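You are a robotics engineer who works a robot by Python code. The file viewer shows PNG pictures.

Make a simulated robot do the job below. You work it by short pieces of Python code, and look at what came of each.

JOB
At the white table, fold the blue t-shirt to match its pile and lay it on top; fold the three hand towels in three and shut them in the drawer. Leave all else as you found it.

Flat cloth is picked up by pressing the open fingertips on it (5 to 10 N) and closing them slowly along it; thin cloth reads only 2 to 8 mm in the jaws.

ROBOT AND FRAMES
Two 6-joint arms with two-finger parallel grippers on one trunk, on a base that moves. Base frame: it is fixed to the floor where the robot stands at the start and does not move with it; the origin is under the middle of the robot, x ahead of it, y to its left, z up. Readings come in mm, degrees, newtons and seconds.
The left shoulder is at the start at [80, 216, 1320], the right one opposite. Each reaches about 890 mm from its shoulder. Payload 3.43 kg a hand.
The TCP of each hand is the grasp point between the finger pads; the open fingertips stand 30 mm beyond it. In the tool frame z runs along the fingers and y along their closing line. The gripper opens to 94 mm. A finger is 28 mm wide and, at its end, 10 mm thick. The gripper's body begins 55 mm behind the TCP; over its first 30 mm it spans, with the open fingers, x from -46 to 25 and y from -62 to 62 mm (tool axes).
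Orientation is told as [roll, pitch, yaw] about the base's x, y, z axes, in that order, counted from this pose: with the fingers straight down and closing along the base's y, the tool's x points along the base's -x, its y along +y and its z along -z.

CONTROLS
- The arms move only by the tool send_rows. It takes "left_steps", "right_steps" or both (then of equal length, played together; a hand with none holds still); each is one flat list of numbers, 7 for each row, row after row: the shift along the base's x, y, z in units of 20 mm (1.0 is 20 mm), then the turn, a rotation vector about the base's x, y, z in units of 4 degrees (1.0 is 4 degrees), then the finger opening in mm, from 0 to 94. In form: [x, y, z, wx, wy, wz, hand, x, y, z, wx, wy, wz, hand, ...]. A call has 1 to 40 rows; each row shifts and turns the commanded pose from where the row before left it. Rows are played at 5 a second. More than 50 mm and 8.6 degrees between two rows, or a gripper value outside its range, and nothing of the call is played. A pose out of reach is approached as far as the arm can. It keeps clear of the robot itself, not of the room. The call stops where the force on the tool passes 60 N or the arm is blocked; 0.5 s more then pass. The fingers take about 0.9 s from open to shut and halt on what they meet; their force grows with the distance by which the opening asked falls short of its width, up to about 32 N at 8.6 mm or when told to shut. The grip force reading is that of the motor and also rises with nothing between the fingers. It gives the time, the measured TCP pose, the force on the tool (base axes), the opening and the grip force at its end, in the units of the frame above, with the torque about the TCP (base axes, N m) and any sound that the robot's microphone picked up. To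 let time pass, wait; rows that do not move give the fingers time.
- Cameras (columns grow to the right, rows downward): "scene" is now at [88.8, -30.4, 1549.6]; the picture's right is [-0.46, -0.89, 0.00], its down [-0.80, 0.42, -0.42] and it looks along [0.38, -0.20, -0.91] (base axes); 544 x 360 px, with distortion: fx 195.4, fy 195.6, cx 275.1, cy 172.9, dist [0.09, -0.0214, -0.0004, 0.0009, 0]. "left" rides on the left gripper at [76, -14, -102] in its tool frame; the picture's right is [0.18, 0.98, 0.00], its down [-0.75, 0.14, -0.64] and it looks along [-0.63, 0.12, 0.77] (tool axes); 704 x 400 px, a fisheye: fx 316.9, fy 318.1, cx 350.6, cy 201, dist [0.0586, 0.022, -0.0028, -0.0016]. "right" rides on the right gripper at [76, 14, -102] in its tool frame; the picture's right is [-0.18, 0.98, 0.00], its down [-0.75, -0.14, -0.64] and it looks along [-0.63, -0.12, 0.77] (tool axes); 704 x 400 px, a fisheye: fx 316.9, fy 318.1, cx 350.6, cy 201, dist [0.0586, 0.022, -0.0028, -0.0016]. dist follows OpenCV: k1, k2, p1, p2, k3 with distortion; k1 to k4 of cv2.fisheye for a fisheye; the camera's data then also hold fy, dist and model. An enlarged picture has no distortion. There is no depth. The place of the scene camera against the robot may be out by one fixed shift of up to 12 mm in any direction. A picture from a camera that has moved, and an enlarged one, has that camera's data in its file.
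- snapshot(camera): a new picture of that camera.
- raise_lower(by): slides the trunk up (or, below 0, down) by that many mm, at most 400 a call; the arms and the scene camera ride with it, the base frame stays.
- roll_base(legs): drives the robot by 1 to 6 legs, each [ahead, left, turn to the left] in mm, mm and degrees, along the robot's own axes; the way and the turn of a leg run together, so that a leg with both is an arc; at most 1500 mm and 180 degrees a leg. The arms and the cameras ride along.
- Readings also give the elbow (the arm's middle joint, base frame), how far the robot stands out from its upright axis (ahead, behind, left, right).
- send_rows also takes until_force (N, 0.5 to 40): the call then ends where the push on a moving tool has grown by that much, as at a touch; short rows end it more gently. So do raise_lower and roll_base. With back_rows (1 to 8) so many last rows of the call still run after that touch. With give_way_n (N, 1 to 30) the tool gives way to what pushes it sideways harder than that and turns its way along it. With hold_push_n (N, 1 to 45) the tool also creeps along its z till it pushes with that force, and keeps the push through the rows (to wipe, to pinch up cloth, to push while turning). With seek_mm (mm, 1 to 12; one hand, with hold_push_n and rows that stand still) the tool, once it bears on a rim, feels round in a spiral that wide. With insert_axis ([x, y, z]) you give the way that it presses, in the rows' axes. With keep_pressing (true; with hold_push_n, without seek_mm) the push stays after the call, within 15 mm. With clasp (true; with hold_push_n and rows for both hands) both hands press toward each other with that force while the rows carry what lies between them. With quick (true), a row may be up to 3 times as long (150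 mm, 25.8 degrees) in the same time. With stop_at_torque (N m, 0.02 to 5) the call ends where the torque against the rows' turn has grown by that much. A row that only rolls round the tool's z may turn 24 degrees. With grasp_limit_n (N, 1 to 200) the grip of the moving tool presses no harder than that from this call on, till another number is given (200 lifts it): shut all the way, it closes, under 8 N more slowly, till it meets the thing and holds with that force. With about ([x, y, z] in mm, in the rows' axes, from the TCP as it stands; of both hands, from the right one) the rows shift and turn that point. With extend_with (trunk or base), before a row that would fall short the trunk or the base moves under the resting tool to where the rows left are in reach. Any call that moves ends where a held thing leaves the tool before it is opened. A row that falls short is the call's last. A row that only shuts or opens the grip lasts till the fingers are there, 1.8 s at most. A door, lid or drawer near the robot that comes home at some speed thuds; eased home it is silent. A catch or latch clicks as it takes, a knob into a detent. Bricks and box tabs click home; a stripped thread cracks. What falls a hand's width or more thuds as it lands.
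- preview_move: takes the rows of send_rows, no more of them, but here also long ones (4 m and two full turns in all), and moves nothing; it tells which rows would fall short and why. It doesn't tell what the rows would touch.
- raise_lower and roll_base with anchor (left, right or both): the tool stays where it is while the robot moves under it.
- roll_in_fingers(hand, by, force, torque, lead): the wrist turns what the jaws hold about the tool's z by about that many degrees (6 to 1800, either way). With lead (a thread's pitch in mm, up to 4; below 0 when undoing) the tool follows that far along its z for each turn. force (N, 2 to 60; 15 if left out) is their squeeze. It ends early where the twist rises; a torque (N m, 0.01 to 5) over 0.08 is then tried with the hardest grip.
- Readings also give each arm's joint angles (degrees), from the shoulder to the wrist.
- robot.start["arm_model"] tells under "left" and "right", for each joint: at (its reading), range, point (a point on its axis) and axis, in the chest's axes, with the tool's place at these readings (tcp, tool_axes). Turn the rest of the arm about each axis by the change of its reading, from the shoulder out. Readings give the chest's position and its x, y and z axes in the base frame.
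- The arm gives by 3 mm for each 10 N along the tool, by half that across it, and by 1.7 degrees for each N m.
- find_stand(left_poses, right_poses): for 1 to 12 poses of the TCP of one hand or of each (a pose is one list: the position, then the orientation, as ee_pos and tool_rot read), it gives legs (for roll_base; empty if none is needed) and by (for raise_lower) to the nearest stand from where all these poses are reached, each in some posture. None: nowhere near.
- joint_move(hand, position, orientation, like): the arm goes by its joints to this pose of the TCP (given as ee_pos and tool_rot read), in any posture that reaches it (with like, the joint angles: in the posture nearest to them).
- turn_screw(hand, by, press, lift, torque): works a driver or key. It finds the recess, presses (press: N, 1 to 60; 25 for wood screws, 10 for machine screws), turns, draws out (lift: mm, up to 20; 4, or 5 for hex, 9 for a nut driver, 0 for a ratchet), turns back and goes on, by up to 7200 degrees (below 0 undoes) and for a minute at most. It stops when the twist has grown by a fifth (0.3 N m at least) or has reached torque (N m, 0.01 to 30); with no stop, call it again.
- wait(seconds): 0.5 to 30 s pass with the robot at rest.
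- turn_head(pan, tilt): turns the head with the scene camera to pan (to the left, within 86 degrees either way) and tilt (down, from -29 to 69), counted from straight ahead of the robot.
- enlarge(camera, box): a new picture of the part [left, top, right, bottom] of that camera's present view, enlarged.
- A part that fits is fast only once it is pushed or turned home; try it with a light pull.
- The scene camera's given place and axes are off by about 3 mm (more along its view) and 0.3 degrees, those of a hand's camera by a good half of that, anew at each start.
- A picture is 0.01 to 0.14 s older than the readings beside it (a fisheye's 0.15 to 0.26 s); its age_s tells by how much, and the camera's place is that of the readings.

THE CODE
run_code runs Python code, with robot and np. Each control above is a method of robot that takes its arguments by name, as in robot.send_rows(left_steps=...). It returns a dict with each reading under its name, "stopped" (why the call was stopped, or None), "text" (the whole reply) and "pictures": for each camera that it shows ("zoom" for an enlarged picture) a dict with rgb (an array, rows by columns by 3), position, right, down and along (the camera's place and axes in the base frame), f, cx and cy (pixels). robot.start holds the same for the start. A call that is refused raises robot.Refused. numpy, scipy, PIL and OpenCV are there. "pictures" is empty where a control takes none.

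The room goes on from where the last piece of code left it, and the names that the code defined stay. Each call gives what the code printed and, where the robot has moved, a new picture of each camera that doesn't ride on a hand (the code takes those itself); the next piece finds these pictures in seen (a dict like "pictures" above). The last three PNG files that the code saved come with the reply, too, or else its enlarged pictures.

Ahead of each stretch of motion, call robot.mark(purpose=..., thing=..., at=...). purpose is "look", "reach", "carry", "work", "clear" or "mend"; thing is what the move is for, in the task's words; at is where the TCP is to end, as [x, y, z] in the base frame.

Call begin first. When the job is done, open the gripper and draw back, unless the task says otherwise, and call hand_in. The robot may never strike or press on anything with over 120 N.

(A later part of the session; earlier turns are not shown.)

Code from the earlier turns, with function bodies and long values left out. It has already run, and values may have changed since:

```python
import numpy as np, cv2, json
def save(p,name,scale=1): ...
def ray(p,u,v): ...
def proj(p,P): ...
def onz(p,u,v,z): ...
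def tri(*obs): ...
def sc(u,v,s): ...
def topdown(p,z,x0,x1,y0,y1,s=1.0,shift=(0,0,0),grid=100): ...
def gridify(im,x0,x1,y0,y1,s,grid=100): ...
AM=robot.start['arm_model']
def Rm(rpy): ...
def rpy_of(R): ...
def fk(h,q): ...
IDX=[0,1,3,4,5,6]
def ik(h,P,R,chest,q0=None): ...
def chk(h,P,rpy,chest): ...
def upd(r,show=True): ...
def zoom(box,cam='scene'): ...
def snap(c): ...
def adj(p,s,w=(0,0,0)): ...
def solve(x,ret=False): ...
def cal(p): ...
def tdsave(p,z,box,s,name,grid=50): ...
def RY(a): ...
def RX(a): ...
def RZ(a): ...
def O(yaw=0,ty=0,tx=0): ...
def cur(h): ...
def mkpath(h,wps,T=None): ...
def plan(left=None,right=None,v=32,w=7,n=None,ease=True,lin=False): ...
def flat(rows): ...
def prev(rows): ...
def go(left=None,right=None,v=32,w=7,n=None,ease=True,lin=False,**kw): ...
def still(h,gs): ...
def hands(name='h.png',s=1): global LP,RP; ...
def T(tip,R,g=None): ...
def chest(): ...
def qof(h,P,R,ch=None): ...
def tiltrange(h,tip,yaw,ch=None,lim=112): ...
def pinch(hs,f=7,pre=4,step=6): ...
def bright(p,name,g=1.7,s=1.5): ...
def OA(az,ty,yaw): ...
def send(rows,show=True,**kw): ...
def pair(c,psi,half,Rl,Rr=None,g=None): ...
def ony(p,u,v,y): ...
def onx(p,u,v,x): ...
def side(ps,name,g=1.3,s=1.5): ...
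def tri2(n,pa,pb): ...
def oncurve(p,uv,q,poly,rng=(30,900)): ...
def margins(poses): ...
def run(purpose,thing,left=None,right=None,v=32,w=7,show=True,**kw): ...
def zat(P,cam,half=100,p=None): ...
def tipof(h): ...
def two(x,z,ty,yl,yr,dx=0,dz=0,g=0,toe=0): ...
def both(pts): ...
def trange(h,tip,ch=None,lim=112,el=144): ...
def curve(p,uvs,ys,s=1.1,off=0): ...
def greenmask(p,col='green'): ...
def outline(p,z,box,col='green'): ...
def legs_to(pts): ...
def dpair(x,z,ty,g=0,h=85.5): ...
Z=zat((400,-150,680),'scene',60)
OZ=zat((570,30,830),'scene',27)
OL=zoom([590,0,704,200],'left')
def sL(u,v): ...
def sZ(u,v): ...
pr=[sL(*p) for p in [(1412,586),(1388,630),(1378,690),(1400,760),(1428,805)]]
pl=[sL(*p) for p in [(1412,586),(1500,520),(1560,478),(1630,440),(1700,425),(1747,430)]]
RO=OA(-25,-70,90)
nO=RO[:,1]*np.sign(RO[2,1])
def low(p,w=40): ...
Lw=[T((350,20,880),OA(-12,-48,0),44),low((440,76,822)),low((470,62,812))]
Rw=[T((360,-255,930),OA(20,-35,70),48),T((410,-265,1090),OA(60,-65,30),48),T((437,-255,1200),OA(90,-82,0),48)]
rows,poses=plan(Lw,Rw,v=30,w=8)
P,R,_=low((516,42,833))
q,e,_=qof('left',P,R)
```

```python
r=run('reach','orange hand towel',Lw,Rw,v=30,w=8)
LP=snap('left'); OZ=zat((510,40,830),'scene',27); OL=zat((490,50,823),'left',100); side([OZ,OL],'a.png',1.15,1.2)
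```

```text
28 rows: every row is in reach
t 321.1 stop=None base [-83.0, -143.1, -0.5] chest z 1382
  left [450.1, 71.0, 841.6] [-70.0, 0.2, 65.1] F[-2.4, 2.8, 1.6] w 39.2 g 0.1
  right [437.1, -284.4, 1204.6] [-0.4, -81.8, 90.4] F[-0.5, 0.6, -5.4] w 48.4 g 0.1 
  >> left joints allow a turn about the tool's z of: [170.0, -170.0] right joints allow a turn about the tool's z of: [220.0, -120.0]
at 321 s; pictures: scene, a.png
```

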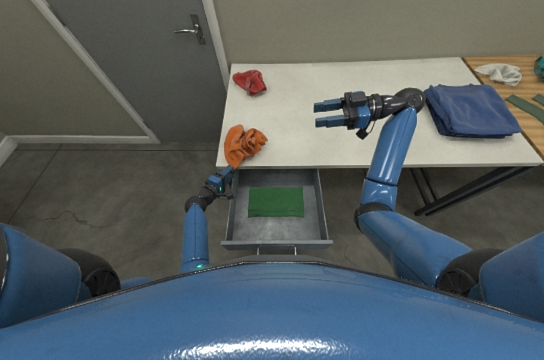

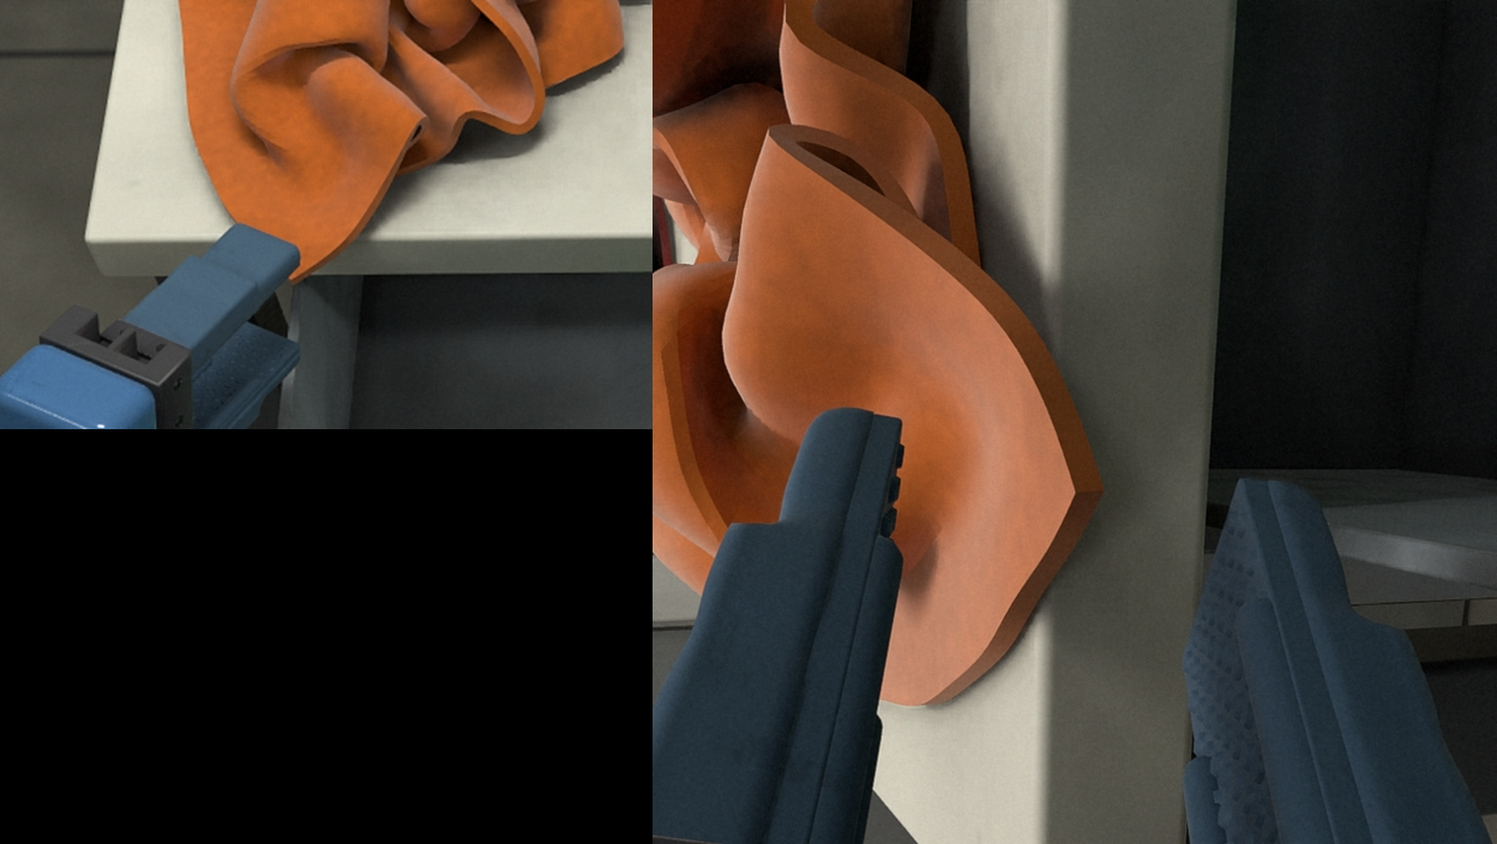

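```python
def sL(u,v): return sc(u-652.8,v,1.2)
print('corner',tri((OL,*sL(1088,490)),(OZ,*sc(293,282,1.2))))
print('edge',[onz(OL,*sL(u,v),819).round(1) for u,v in[(1060,100),(1040,780)]],[onx(OL,*sL(u,v),508).round(1) for u,v in[(1060,100),(1040,780),(1228,100),(1200,500)]])
print(oncurve(OL,sL(1060,100),OZ,[sc(90,239,1.2),sc(650,236,1.2)]),oncurve(OL,sL(1040,780),OZ,[sc(90,239,1.2),sc(650,236,1.2)]))
```

```text
corner (array([485.5,  52.4, 821.9]), [1.5, 1.5])
edge [array([507.,   2., 819.]), array([507.8, 102.7, 819. ])] [array([508. ,   1.8, 818.6]), array([508. , 102.8, 818.9]), array([508. ,  -1. , 791.5]), array([508. ,  57.6, 792.1])]
(array([507.6,   1.9, 818.7]), np.float64(0.1)) (array([507.6, 102.7, 819.1]), np.float64(0.3))
at 321 s; pictures: none, as the robot has not moved
```

```python
Lw=[low((494,51,814)),low((498,49.5,833.5)),low((516,42,834))]
rows,poses=plan(Lw,v=12)
cl=np.array([[0,0,-.15,0,0,0,20],[0,0,-.15,0,0,0,0],[0,0,0,0,0,0,0]])
robot.mark(purpose='reach',thing='orange hand towel',at=[float(x) for x in Lw[-1][0]])
send({'left':np.r_[rows['left'],cl]})
OZ=zat((510,40,830),'scene',27); OL=zoom([260,30,440,210],'left'); side([OZ,OL],'a.png',1.15,1.2)
```

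```text
t 323.4 stop=None base [-83.0, -143.1, -0.5] chest z 1382
  left [496.6, 51.0, 857.5] [-70.1, 0.2, 64.7] F[-1.5, 1.3, 1.0] w 0.0 g 22.6
  right [437.1, -284.4, 1204.5] [-0.5, -81.8, 90.5] F[-0.7, 0.8, -4.7] w 48.4 g 0.1 
  >> left joints allow a turn about the tool's z of: [180.0, -160.0]
at 323 s; pictures: scene, a.png
```

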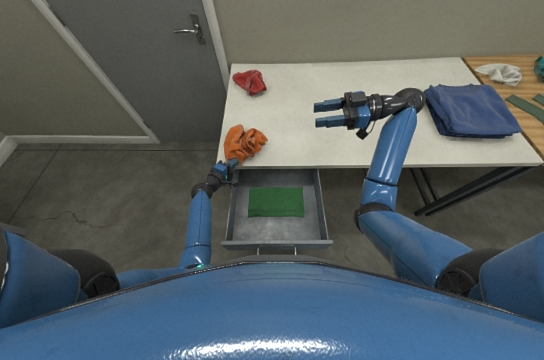

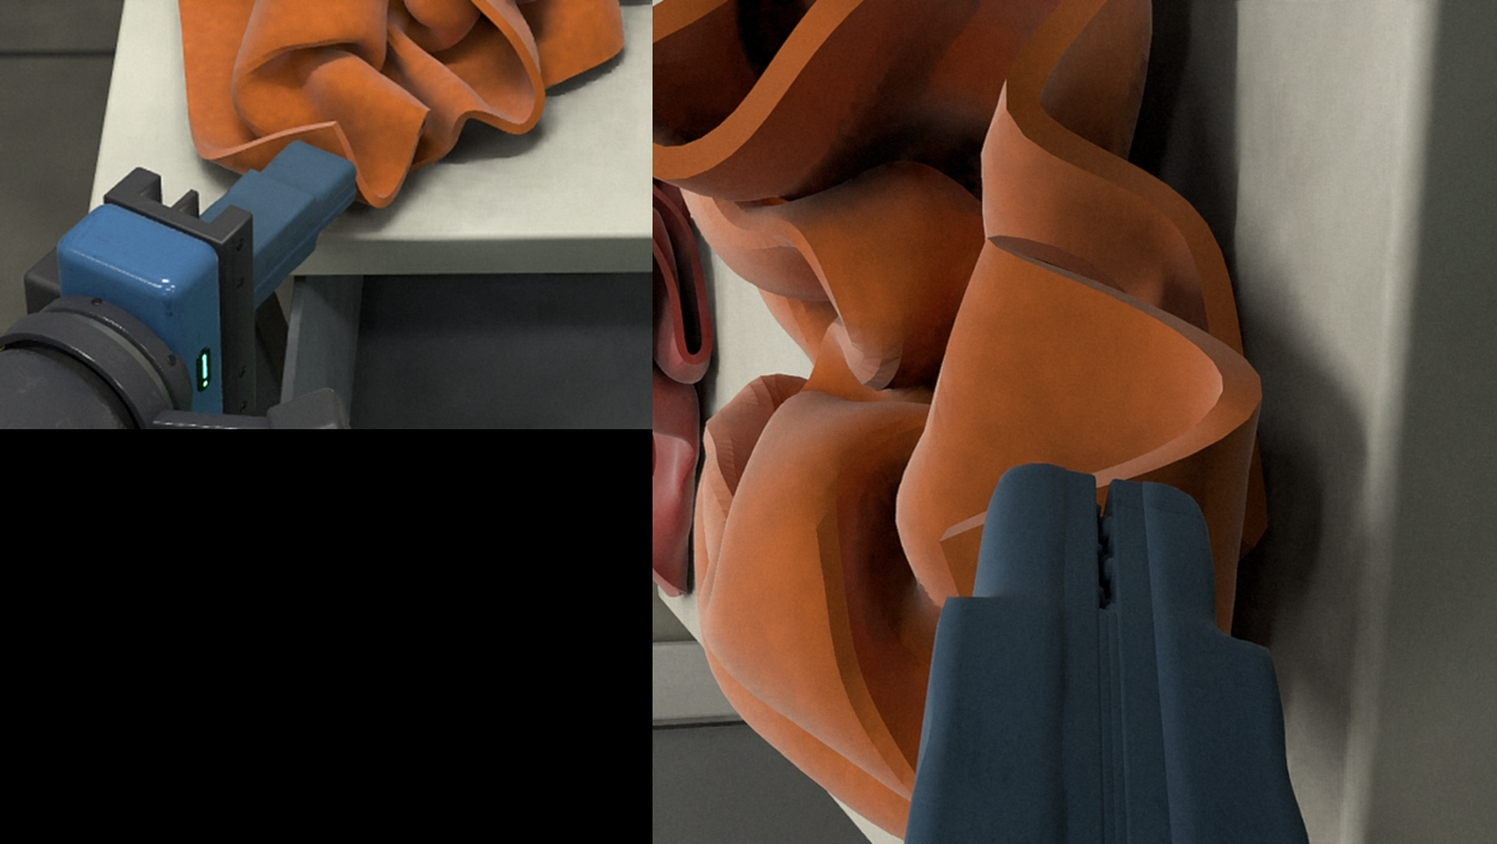

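```python
c,res=tri((OL,*sL(941,541)),(OZ,*sc(335,122,1.2))); print('corner',c,res)
P,R=cur('left'); print(tipof('left'),(R.T@(c-P)).round(1))
pr=[sL(*p) for p in [(941,541),(1100,480),(1200,435),(1245,385),(1200,345),(1100,280),(995,240)]]
for p in [(345,145),(358,185),(378,205),(400,185),(427,110)]: print('long',oncurve(OZ,sc(*p,1.2),OL,pr,rng=(500,1200)))
for p in [(290,130),(245,143),(210,160)]: print([onz(OZ,*sc(*p,1.2),z).round() for z in (830,845,860)])
LP=snap('left'); bright(LP,'l.png',1.2,1.6)
```

```text
corner [535.4  34.3 859.3] [1.6, 1.6]
[522.08770971  38.91258878 847.2886757 ] [ -1.5 -16.1  39.1]
long (array([533.1,  30.8, 846.6]), np.float64(0.0))
long (array([518.1,  25.3, 840.8]), np.float64(0.1))
long (array([513.8,  18.3, 832.8]), np.float64(0.6))
long (array([512.2,   7. , 849.4]), np.float64(12.8))
long (array([562.5,   3.3, 828.4]), np.float64(0.6))
[array([552.,  58., 830.]), array([542.,  54., 845.]), array([531.,  50., 860.])]
[array([546.,  75., 830.]), array([535.,  71., 845.]), array([525.,  66., 860.])]
[array([538.,  88., 830.]), array([527.,  84., 845.]), array([517.,  79., 860.])]
at 323 s; pictures: l.png
```

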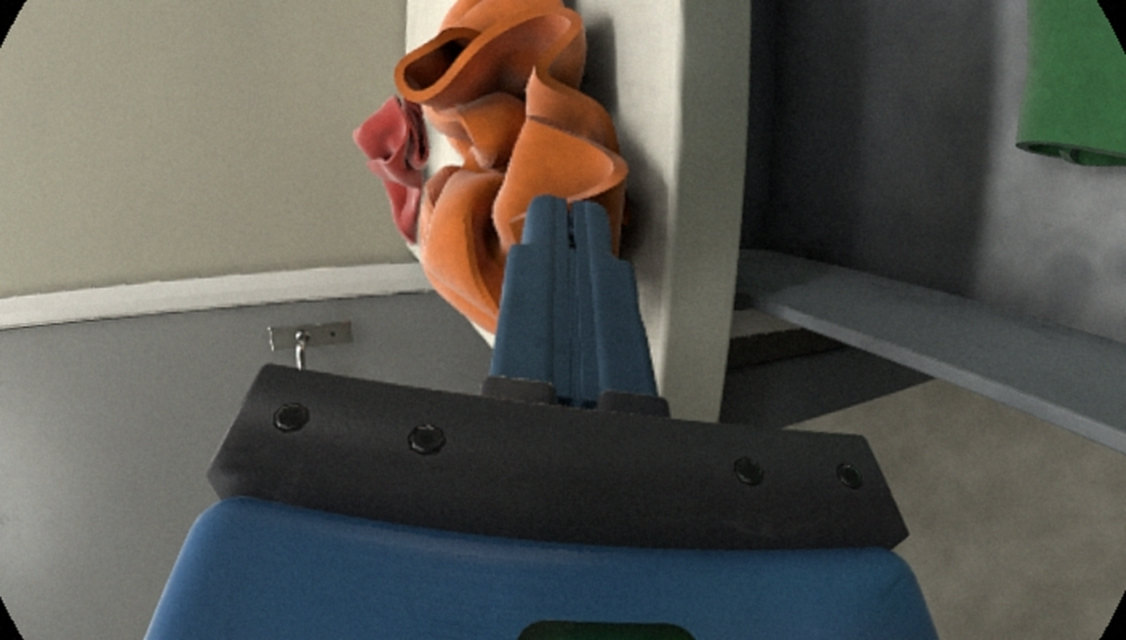

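```python
RO=OA(-25,-62,90); nO=RO[:,1]*np.sign(RO[2,1])
w1=low((503,47,832),50)
robot.mark(purpose='mend',thing='orange hand towel',at=[float(x) for x in w1[0]])
go([w1],n=4,ease=False)
OZ=zat((510,40,830),'scene',27); OL=zoom([250,20,470,240],'left'); side([OZ,OL],'a.png',1.15,1.2)
```

```text
t 324.7 stop=None base [-83.0, -143.1, -0.5] chest z 1382
  left [489.5, 53.1, 868.6] [-61.7, -0.4, 65.1] F[-1.2, 0.9, 1.6] w 50.0 g 0.2
  right [437.0, -284.5, 1204.5] [-0.5, -81.8, 90.5] F[-1.4, 0.5, -4.5] w 48.4 g 0.0 
  >> left joints allow a turn about the tool's z of: [200.0, -140.0]
at 325 s; pictures: scene, a.png
```

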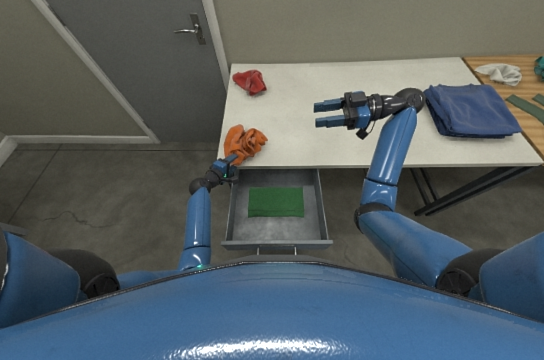

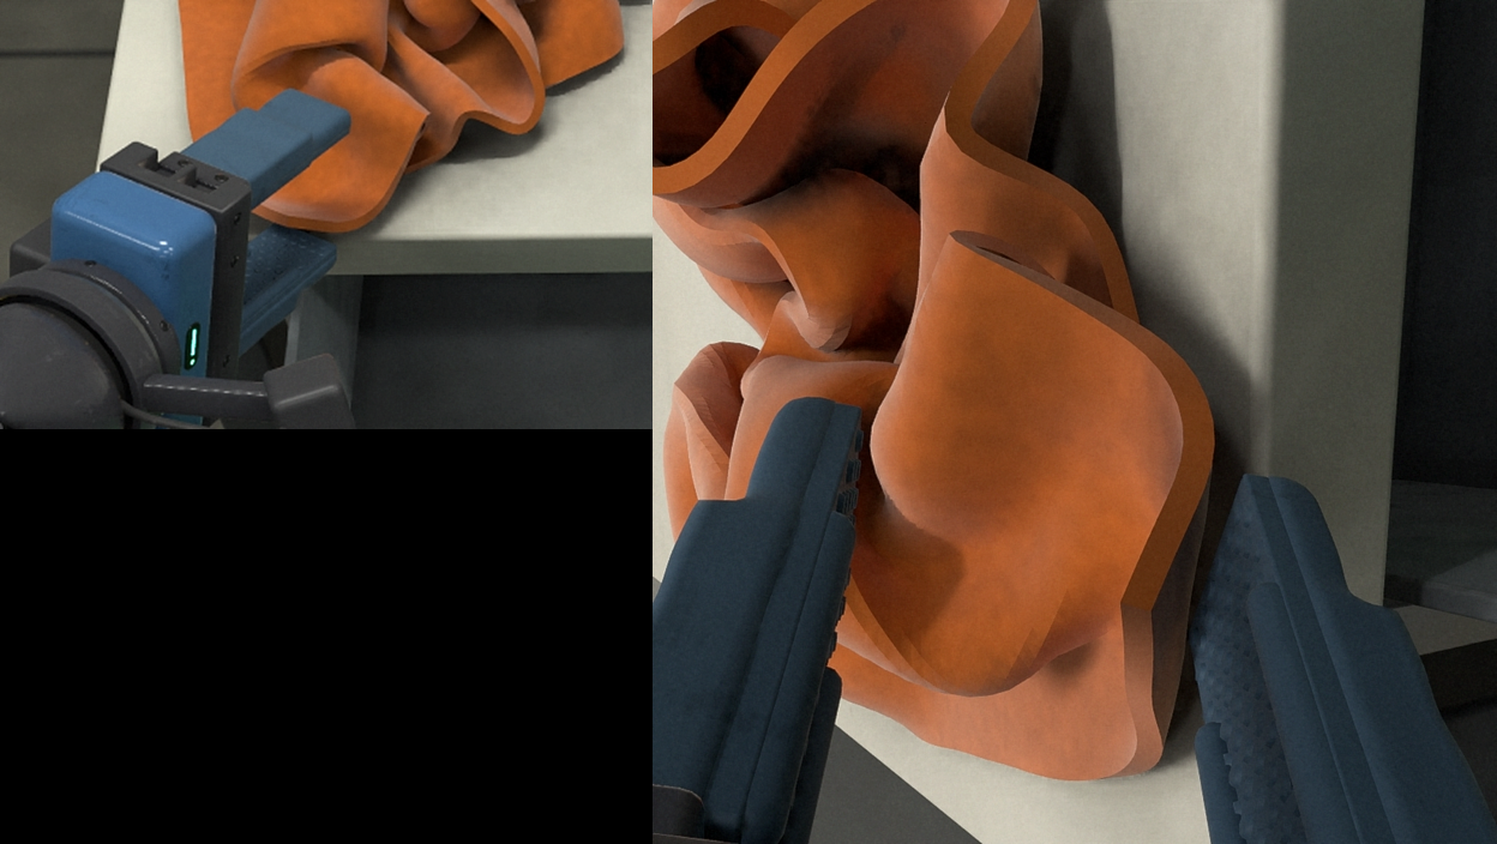

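```python
P,R=cur('left')
poly=[sc(*p,1.2) for p in [(225,192),(255,210),(300,226),(345,228),(380,207),(405,160),(425,115)]]
for p in [(1135,603),(1165,530),(1195,450),(1185,380),(1130,325),(1050,280)]:
    X,e=oncurve(OL,sL(*p),OZ,poly,rng=(60,300)); print(p,X,e,(R.T@(X-P)).round(1))
```

```text
(1135, 603) [496.4  51.2 850. ] 0.2 [-1.1 13.  15. ]
(1165, 530) [496.4  42.1 845.1] 0.0 [ 7.2 15.5 20.7]
(1195, 450) [501.   32.7 836.7] 0.0 [13.9 19.  31.8]
(1185, 380) [508.3  23.7 832.9] 0.1 [19.  17.4 42.8]
(1130, 325) [503.8  16.3 845.3] 0.0 [27.5  6.9 36. ]
(1050, 280) [492.3  11.5 864. ] 0.1 [36.6 -5.7 19.7]
at 325 s; pictures: none, as the robot has not moved
```

```python
RO=OA(-25,-42,90); nO=RO[:,1]*np.sign(RO[2,1])
w1=low((505,46,828.5),34); w2=low((507,45,830),16); w3=low((508,44.5,831),4)
robot.mark(purpose='reach',thing='orange hand towel',at=[float(x) for x in w3[0]])
rows,_=plan([w1],n=4,ease=False)
d2=(w2[0]-w1[0])/20; d3=(w3[0]-w2[0])/20
cl=np.array([[0,0,0,0,0,0,25],list(d2/2)+[0,0,0,16],list(d2/2)+[0,0,0,8],list(d3)+[0,0,0,0],[0,0,0,0,0,0,0]])
send({'left':np.r_[rows['left'],cl]})
OZ=zat((510,40,830),'scene',27); OL=zoom([260,30,440,210],'left'); side([OZ,OL],'a.png',1.15,1.2)
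```

```text
t 327.6 stop=None base [-83.0, -143.1, -0.5] chest z 1382
  left [491.7, 52.5, 853.9] [-42.4, 0.0, 65.2] F[-1.7, 1.7, 2.7] w 2.8 g 30.8
  right [437.1, -284.4, 1204.5] [-0.5, -81.8, 90.5] F[-0.3, 0.4, -4.3] w 48.4 g 0.1 
  >> left joints allow a turn about the tool's z of: [220.0, -120.0]
at 328 s; pictures: scene, a.png
```

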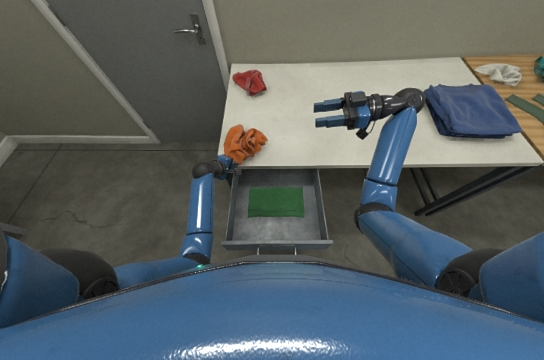

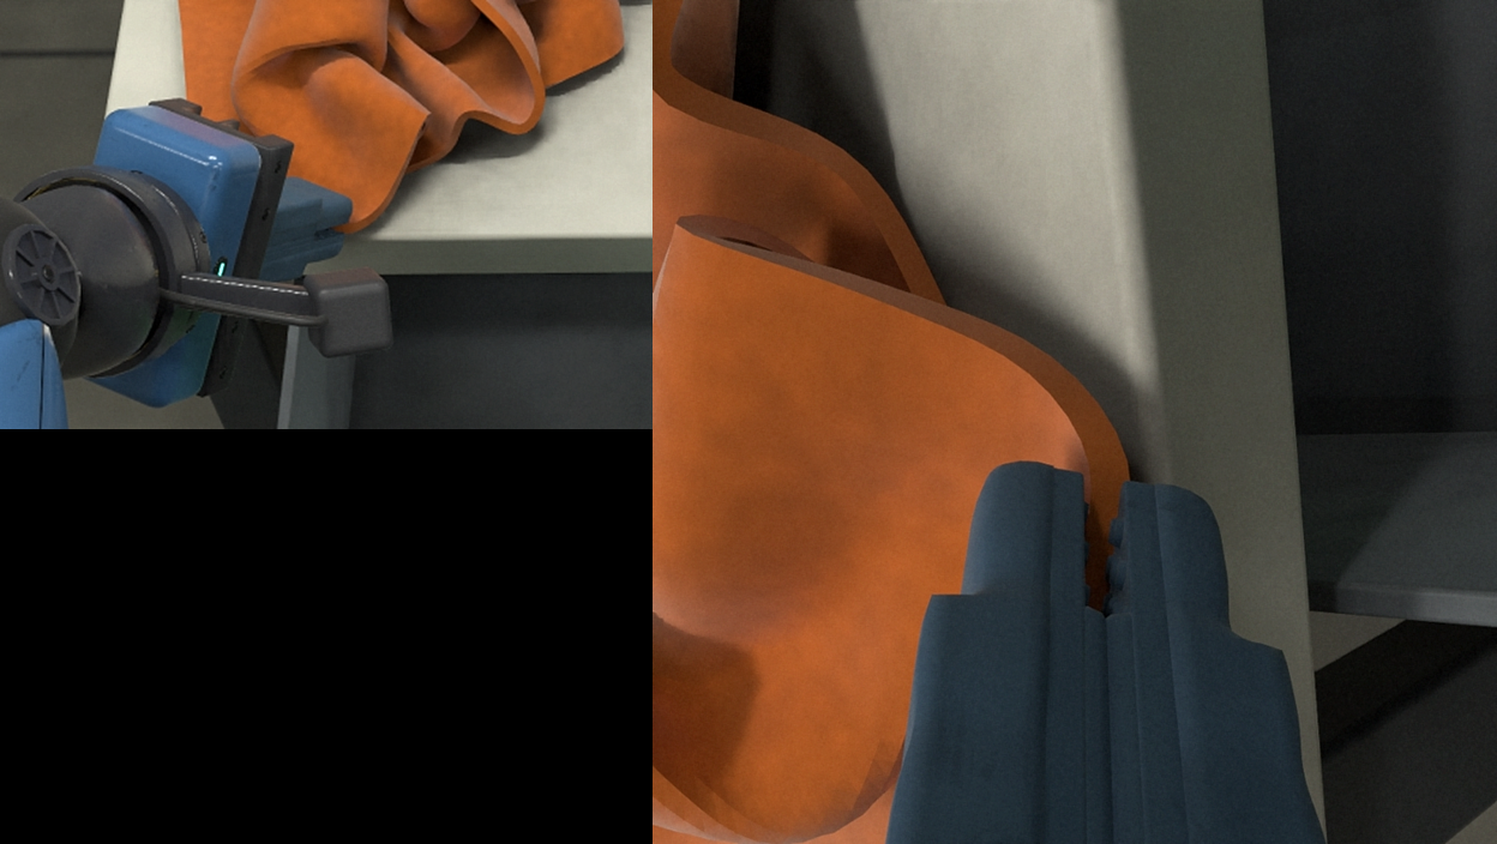

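```python
Lw=[T((520,42,900),OA(-27,-46,80),0),T((555,20,1060),OA(-42,-62,30),0),T((545,-10,1240),OA(-68,-78,-35),0),T((520,-35,1360),OA(-86,-86,-75),0),T((505,-45,1420),OA(-93,-90,-90),0)]
rows,poses=plan(Lw,v=28,w=8); prev(rows); margins(poses)
```

```text
30 rows: every row is in reach
left min [   6.    3.   90.   24. -100. -127.] max [ 16.  53. 108. 102. -60.  51.] err 0.0 at 2 elbow z 1022
at 328 s; pictures: scene
```

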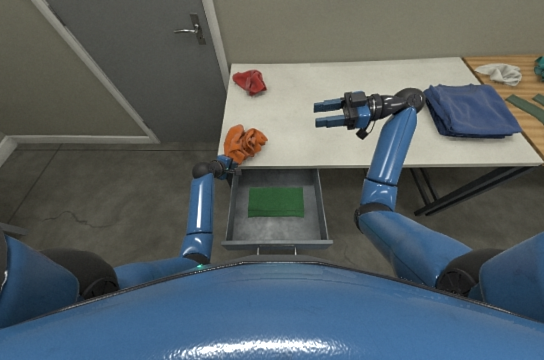

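```python
robot.mark(purpose='carry',thing='orange hand towel',at=[float(x) for x in Lw[-1][0]])
send(rows)
hands(s=1.1); Z=zat((500,-60,1200),'scene',95); save(Z,'z.png',2)
```

```text
t 334.2 stop=None base [-83.0, -143.1, -0.5] chest z 1382
  left [507.0, -15.2, 1420.1] [90.0, 0.2, 177.2] F[-0.5, 2.2, -2.0] w 2.8 g 30.7
  right [437.2, -284.4, 1204.4] [-0.4, -81.8, 90.4] F[-0.2, 0.2, -3.0] w 48.4 g 0.0 
  >> left joints allow a turn about the tool's z of: [40.0, -290.0]
at 336 s; pictures: scene, h.png, z.png
```

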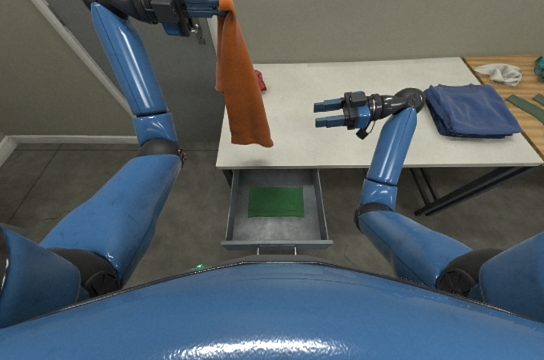

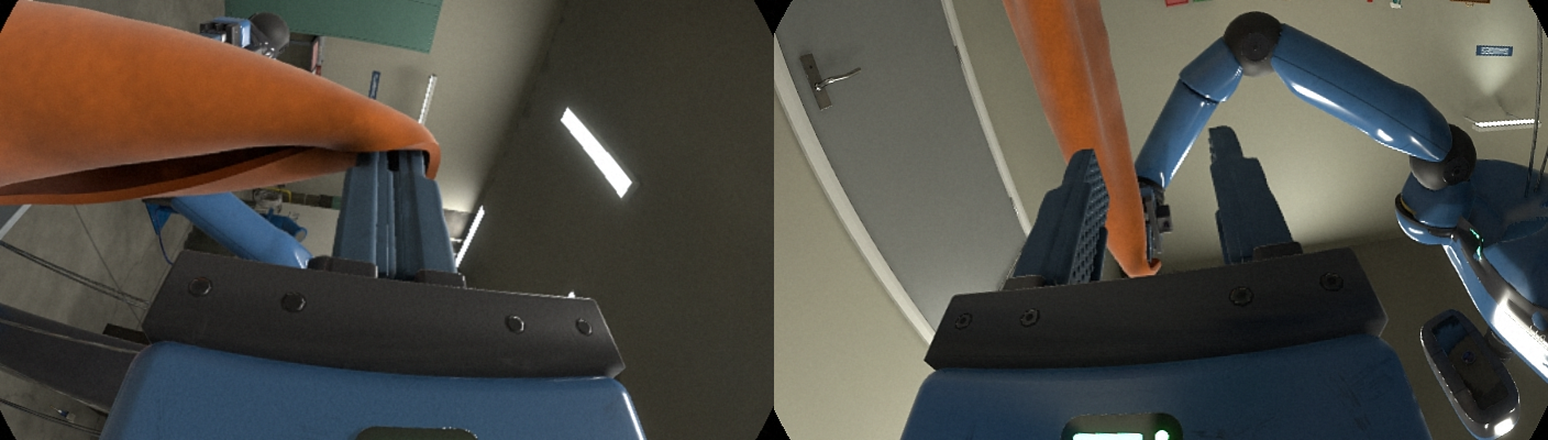

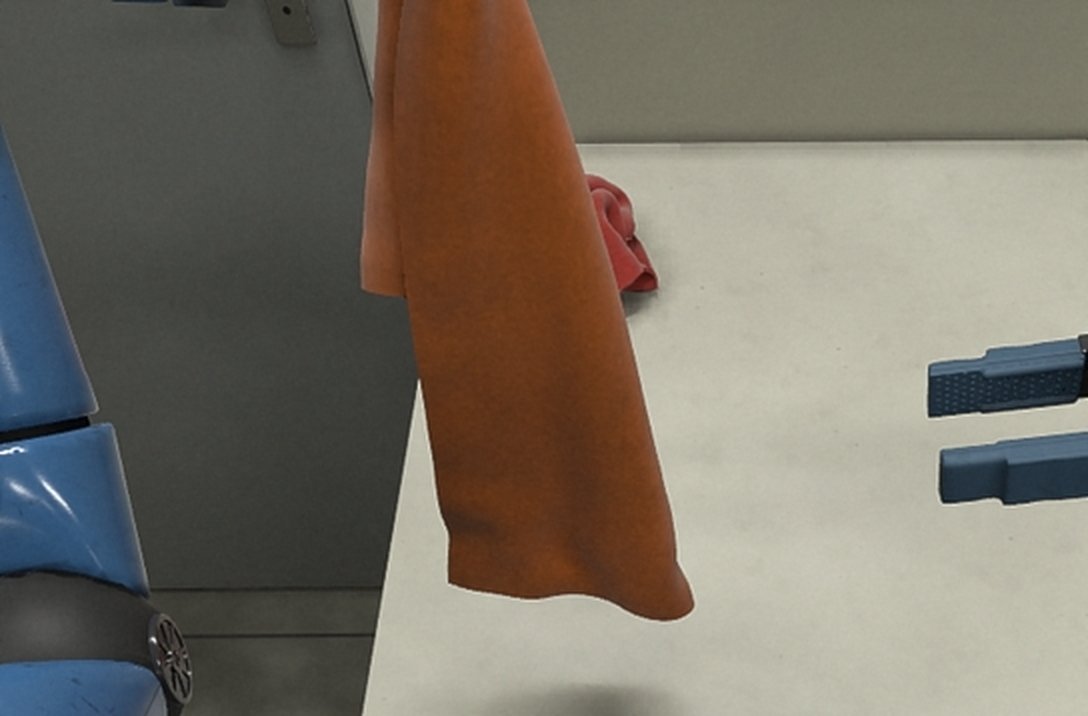

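```python
ZL=zoom([260,40,440,220],'left'); Z1=cal(zoom([185,0,275,60])); Z2=cal(zoom([195,30,285,90]))
side([Z1,ZL],'a.png',1.4,1.1)
ZL2=zoom([0,20,300,220],'left'); ZR=zoom([190,0,400,260],'right'); side([ZL2,ZR],'b.png',1.4,1.1)
save(Z2,'z.png',2)
```

```text
at 339 s; pictures: a.png, b.png, z.png
```

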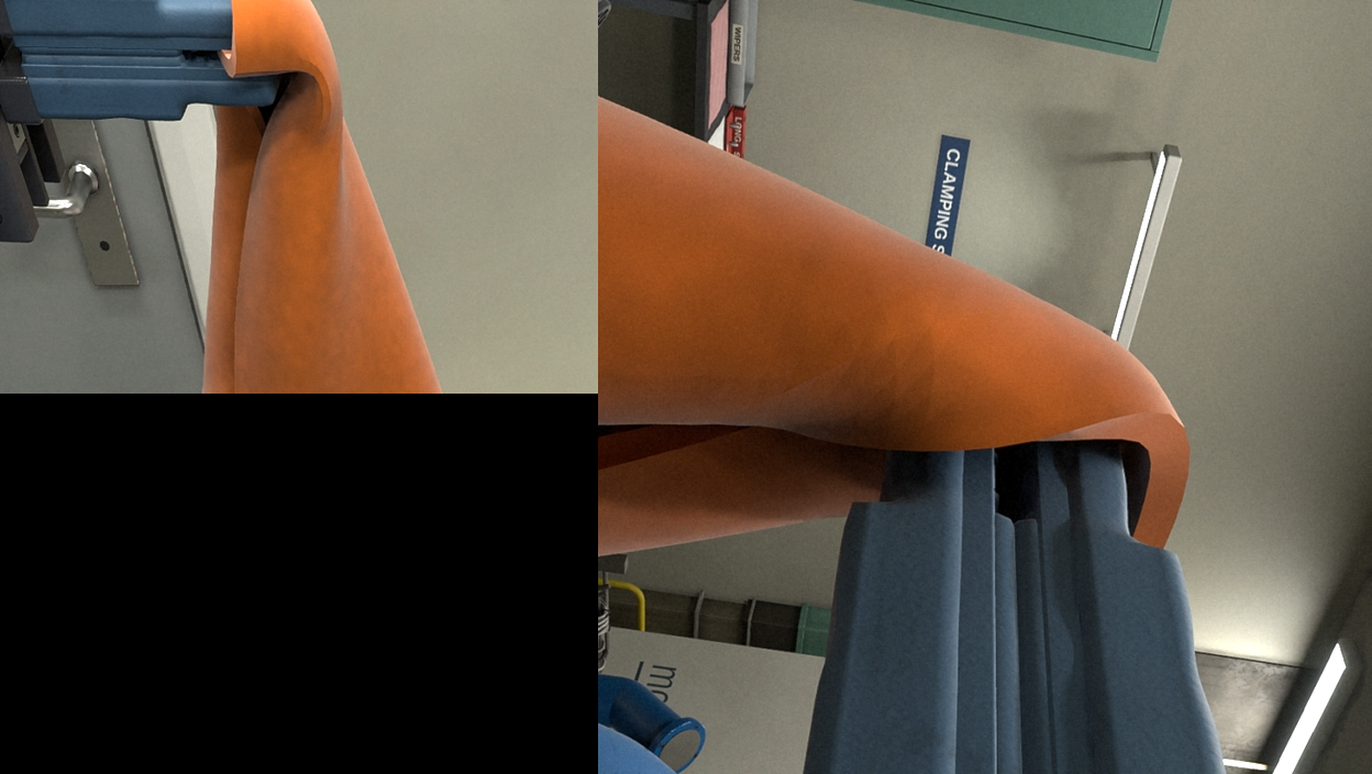

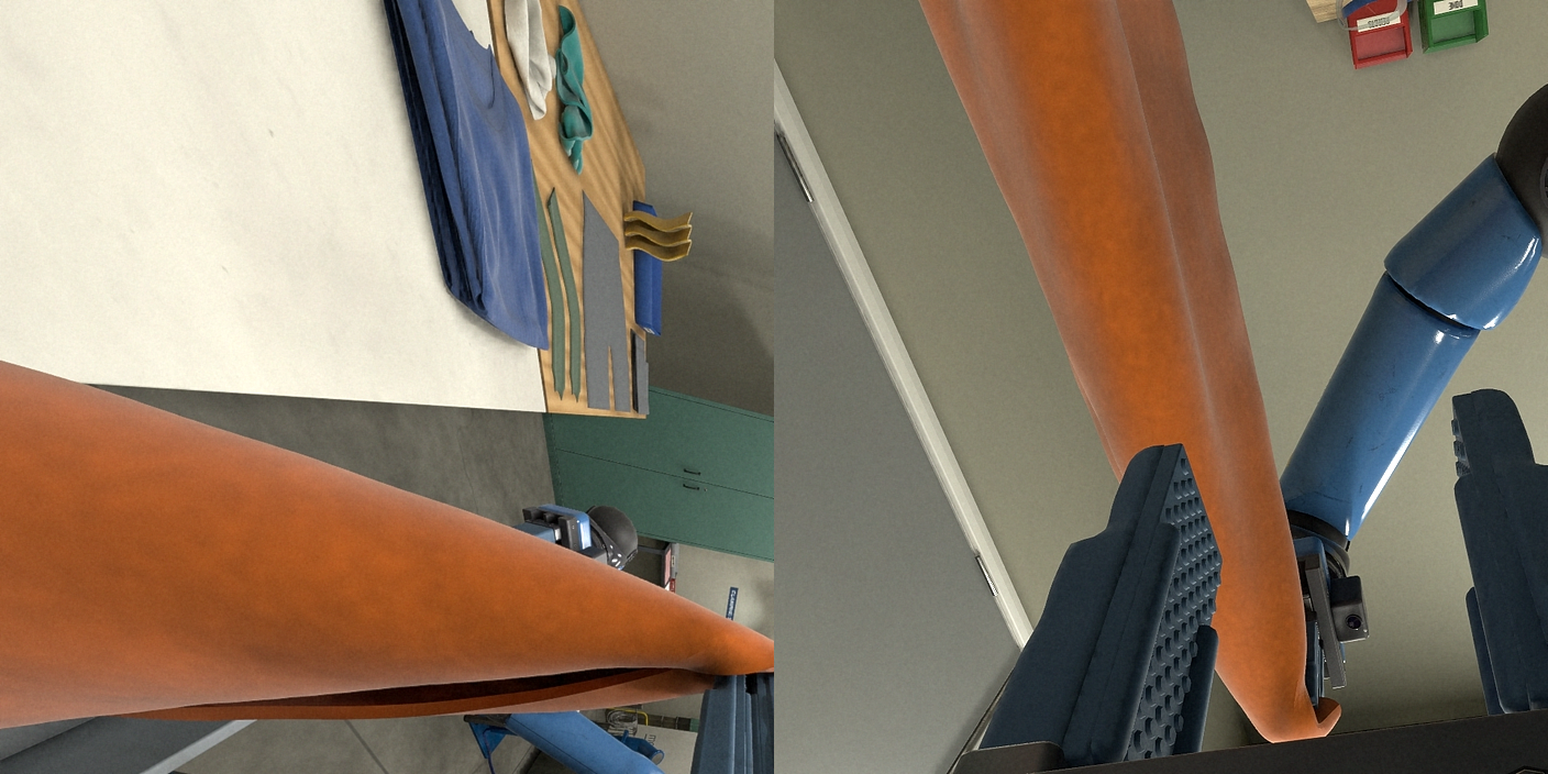

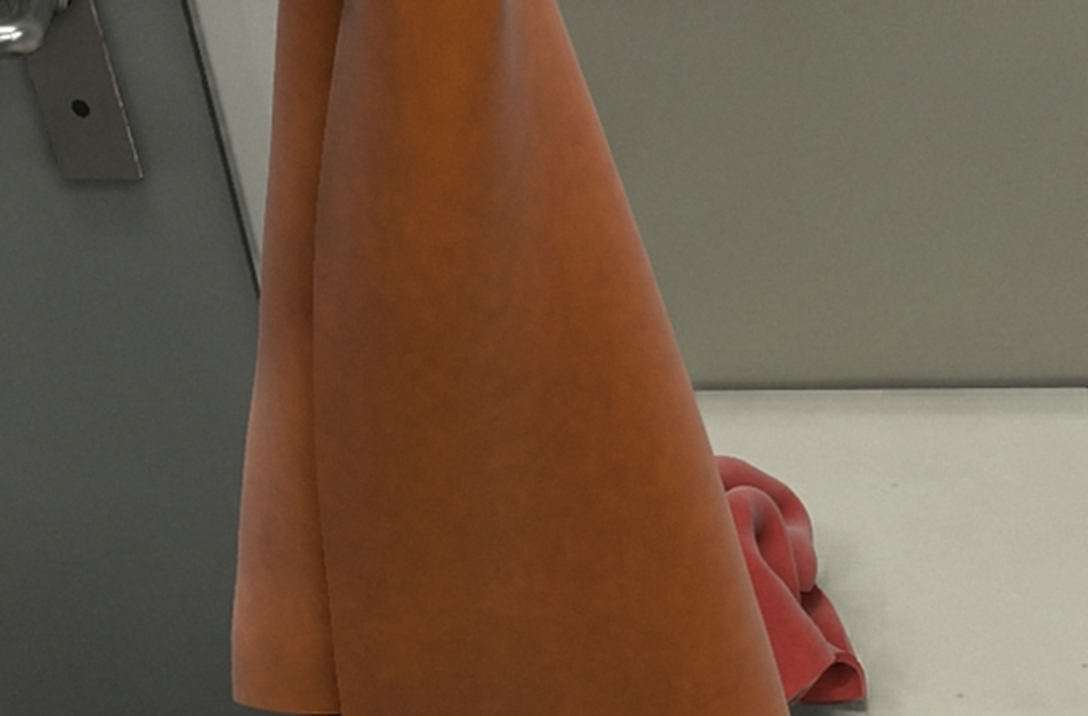

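```python
Lw=[T((530,-70,1415),OA(-62,-84,-10),0),T((560,-95,1405),OA(-25,-76,60),0),T((575,-105,1400),OA(0,-72,90),0)]
r=run('mend','orange hand towel',Lw,v=24,w=8)
hands(s=1.1); Z=zat((575,-105,1150),'scene',105); save(Z,'z.png',2)
```

```text
29 rows: every row is in reach
t 344.9 stop=None base [-83.0, -143.1, -0.5] chest z 1382
  left [546.3, -105.0, 1409.5] [-71.7, 0.1, 90.1] F[-1.6, 2.0, 0.9] w 2.8 g 30.0
  right [437.2, -284.5, 1204.4] [-0.5, -81.8, 90.5] F[-1.0, -0.1, -4.2] w 48.4 g 0.0 
  >> left joints allow a turn about the tool's z of: [260.0, -70.0]
at 347 s; pictures: scene, h.png, z.png
```

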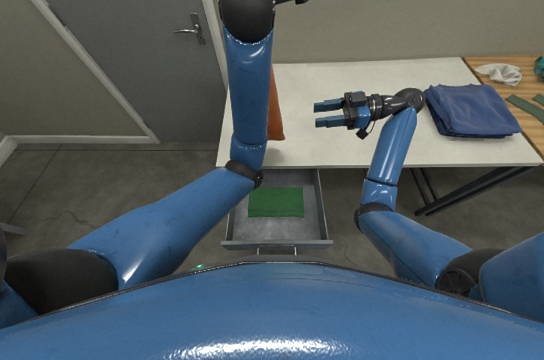

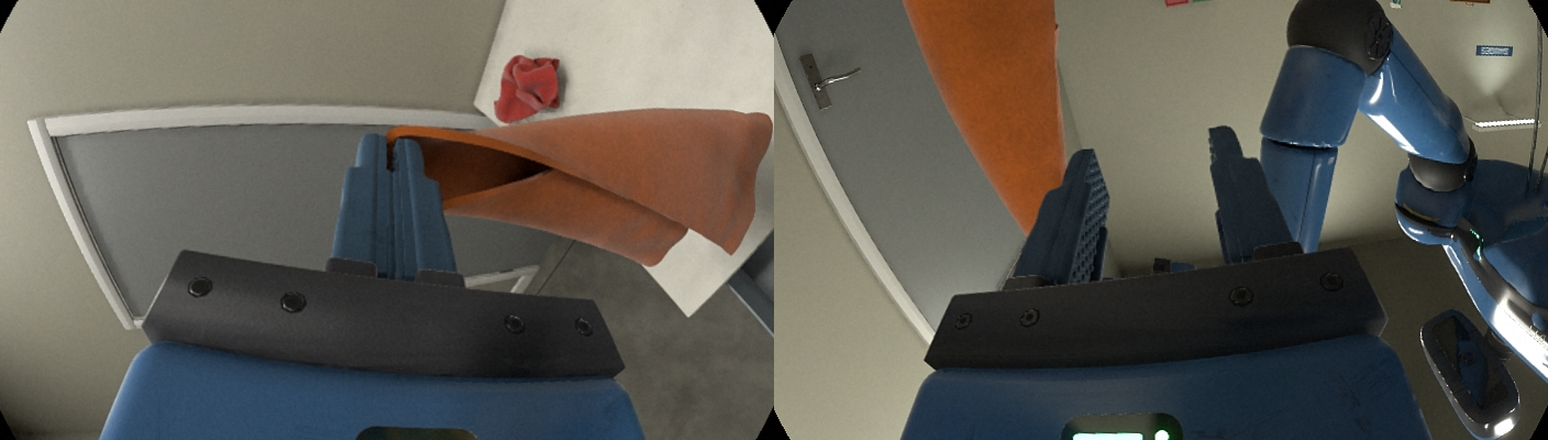

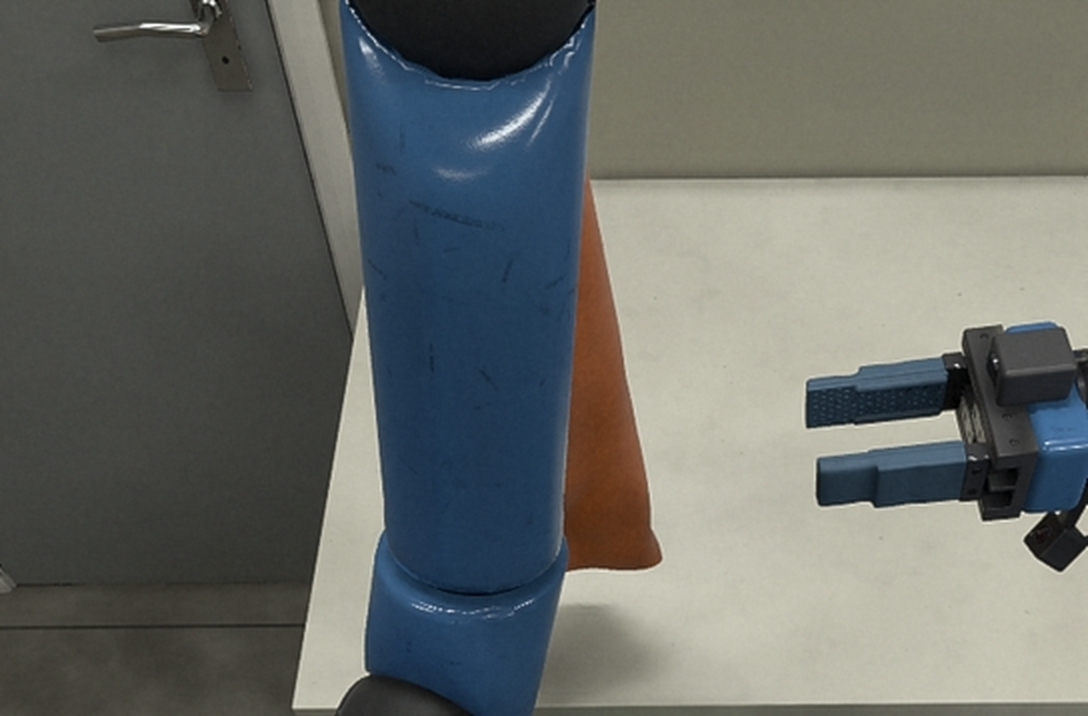

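```python
LP=snap('left'); ZL=zoom([400,40,704,300],'left'); RP=snap('right'); ZR=zoom([90,0,330,240],'right'); side([ZL,ZR],'b.png',1.2,1.15)
print(ZL['position'],ZR['position'])
```

```text
[ 453.7 -181.3 1455.2] [ 423.1 -396.9 1142.9]
at 350 s; pictures: b.png
```

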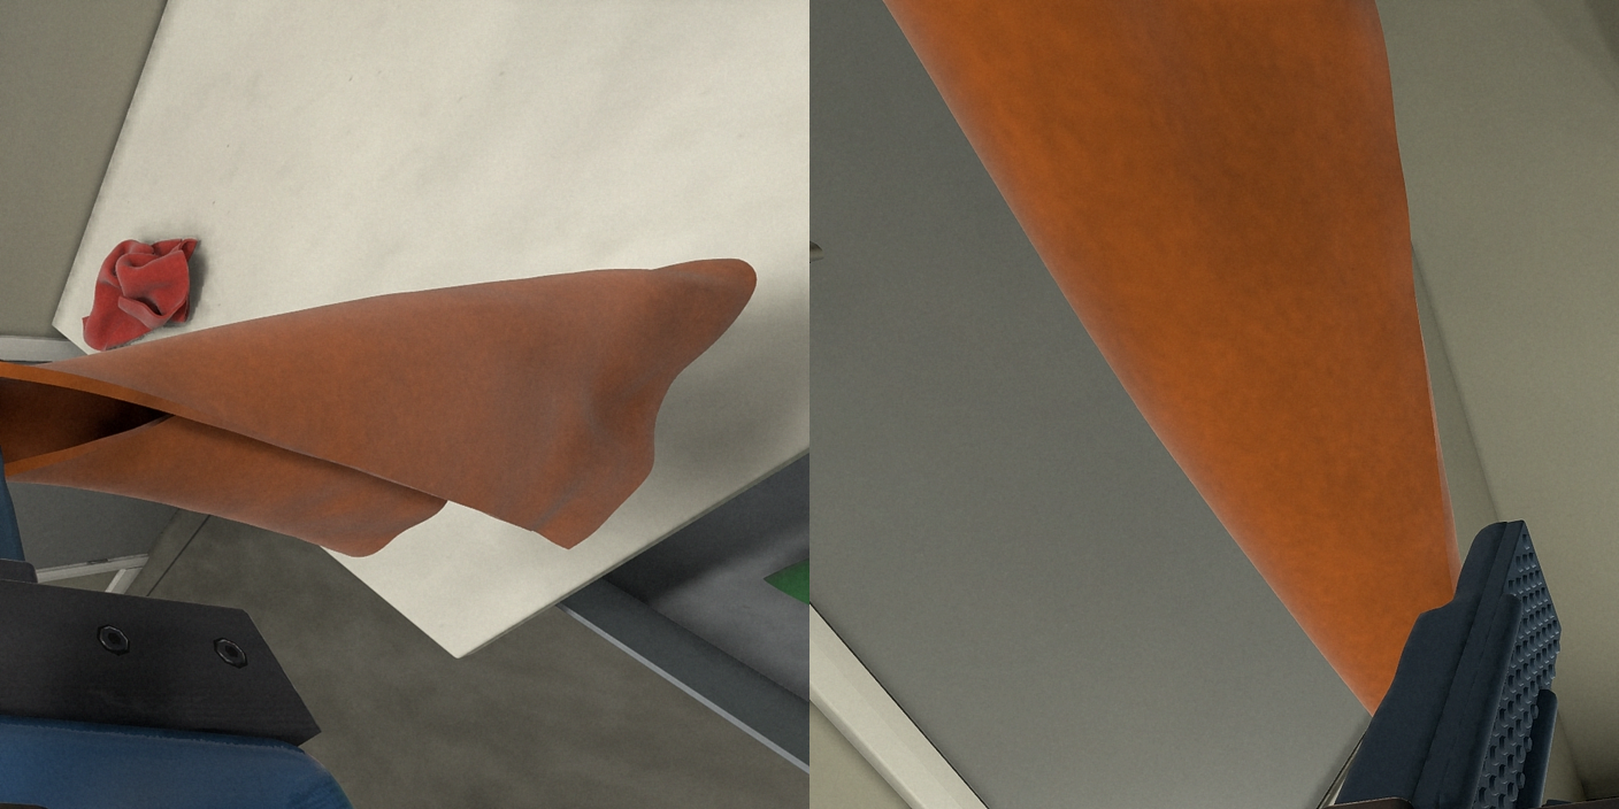

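```python
def onsph(p,uv,C,r):
    o,d=ray(p,*uv); b=d@(o-C); t=-b+np.sqrt(b*b-((o-C)@(o-C)-r*r)); return (o+t*d).round(1)
C=tipof('left'); print(C)
for uv,r in [((445,498),300),((535,531),390),((568,548),430),((610,510),431),((652,470),434),((655,410),440),((690,365),446),((752,285),460)]:
    print(uv,onsph(ZL,sc(*uv,1.15),C,r))
for uv in [(360,555),(405,530),(445,502)]: print('fold',onsph(ZL,sc(*uv,1.15),C,260))
S=cal(snap('scene')); Z=zat((575,-130,950),'scene',40); save(Z,'z.png',1.5)
```

```text
[ 574.78274964 -104.9667288  1400.08024067]
(445, 498) [ 541.2  -68.7 1104.2]
(535, 531) [ 521.2  -51.6 1017.5]
(568, 548) [510.9 -41.6 979.6]
(610, 510) [515.6 -69.2 974.7]
(652, 470) [520.6 -95.3 969.6]
(655, 410) [ 543.3 -121.1  961.5]
(690, 365) [ 551.  -145.5  956.6]
(752, 285) [ 563.8 -185.5  947.3]
fold [ 534.5  -38.6 1152. ]
fold [ 531.   -60.5 1147.7]
fold [ 529.7  -80.4 1145.2]
at 350 s; pictures: z.png
```

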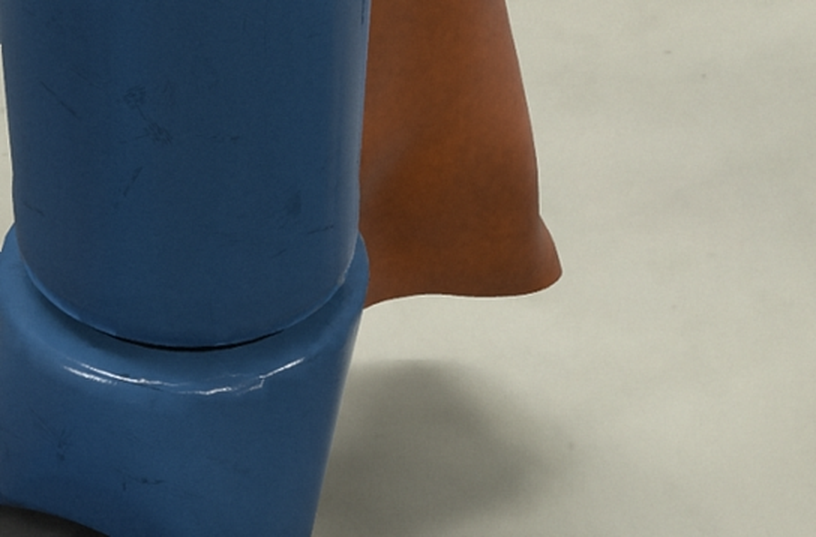

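```python
lg=legs_to([(-50,-582,0),(328,-594,0)]); print(lg)
robot.mark(purpose='carry',thing='orange hand towel',at=[958,-552,1409])
r=robot.roll_base(legs=lg); upd(r)
LP=snap('left'); bright(LP,'l.png',1.2,1.5)
```

```text
[[np.float64(34.9), np.float64(-438.8), 0.5], [np.float64(378.0), np.float64(-12.0), 0]]
t 356.4 stop=None base [328.2, -591.7, 0.0] chest z 1382
  left [959.5, -548.7, 1409.6] [-71.7, 0.0, 90.7] F[-1.7, 2.2, 1.2] w 2.8 g 30.6
  right [852.5, -729.6, 1204.2] [-0.7, -81.8, 91.3] F[0.2, 0.2, -4.0] w 48.4 g 0.0
at 357 s; pictures: scene, l.png
```

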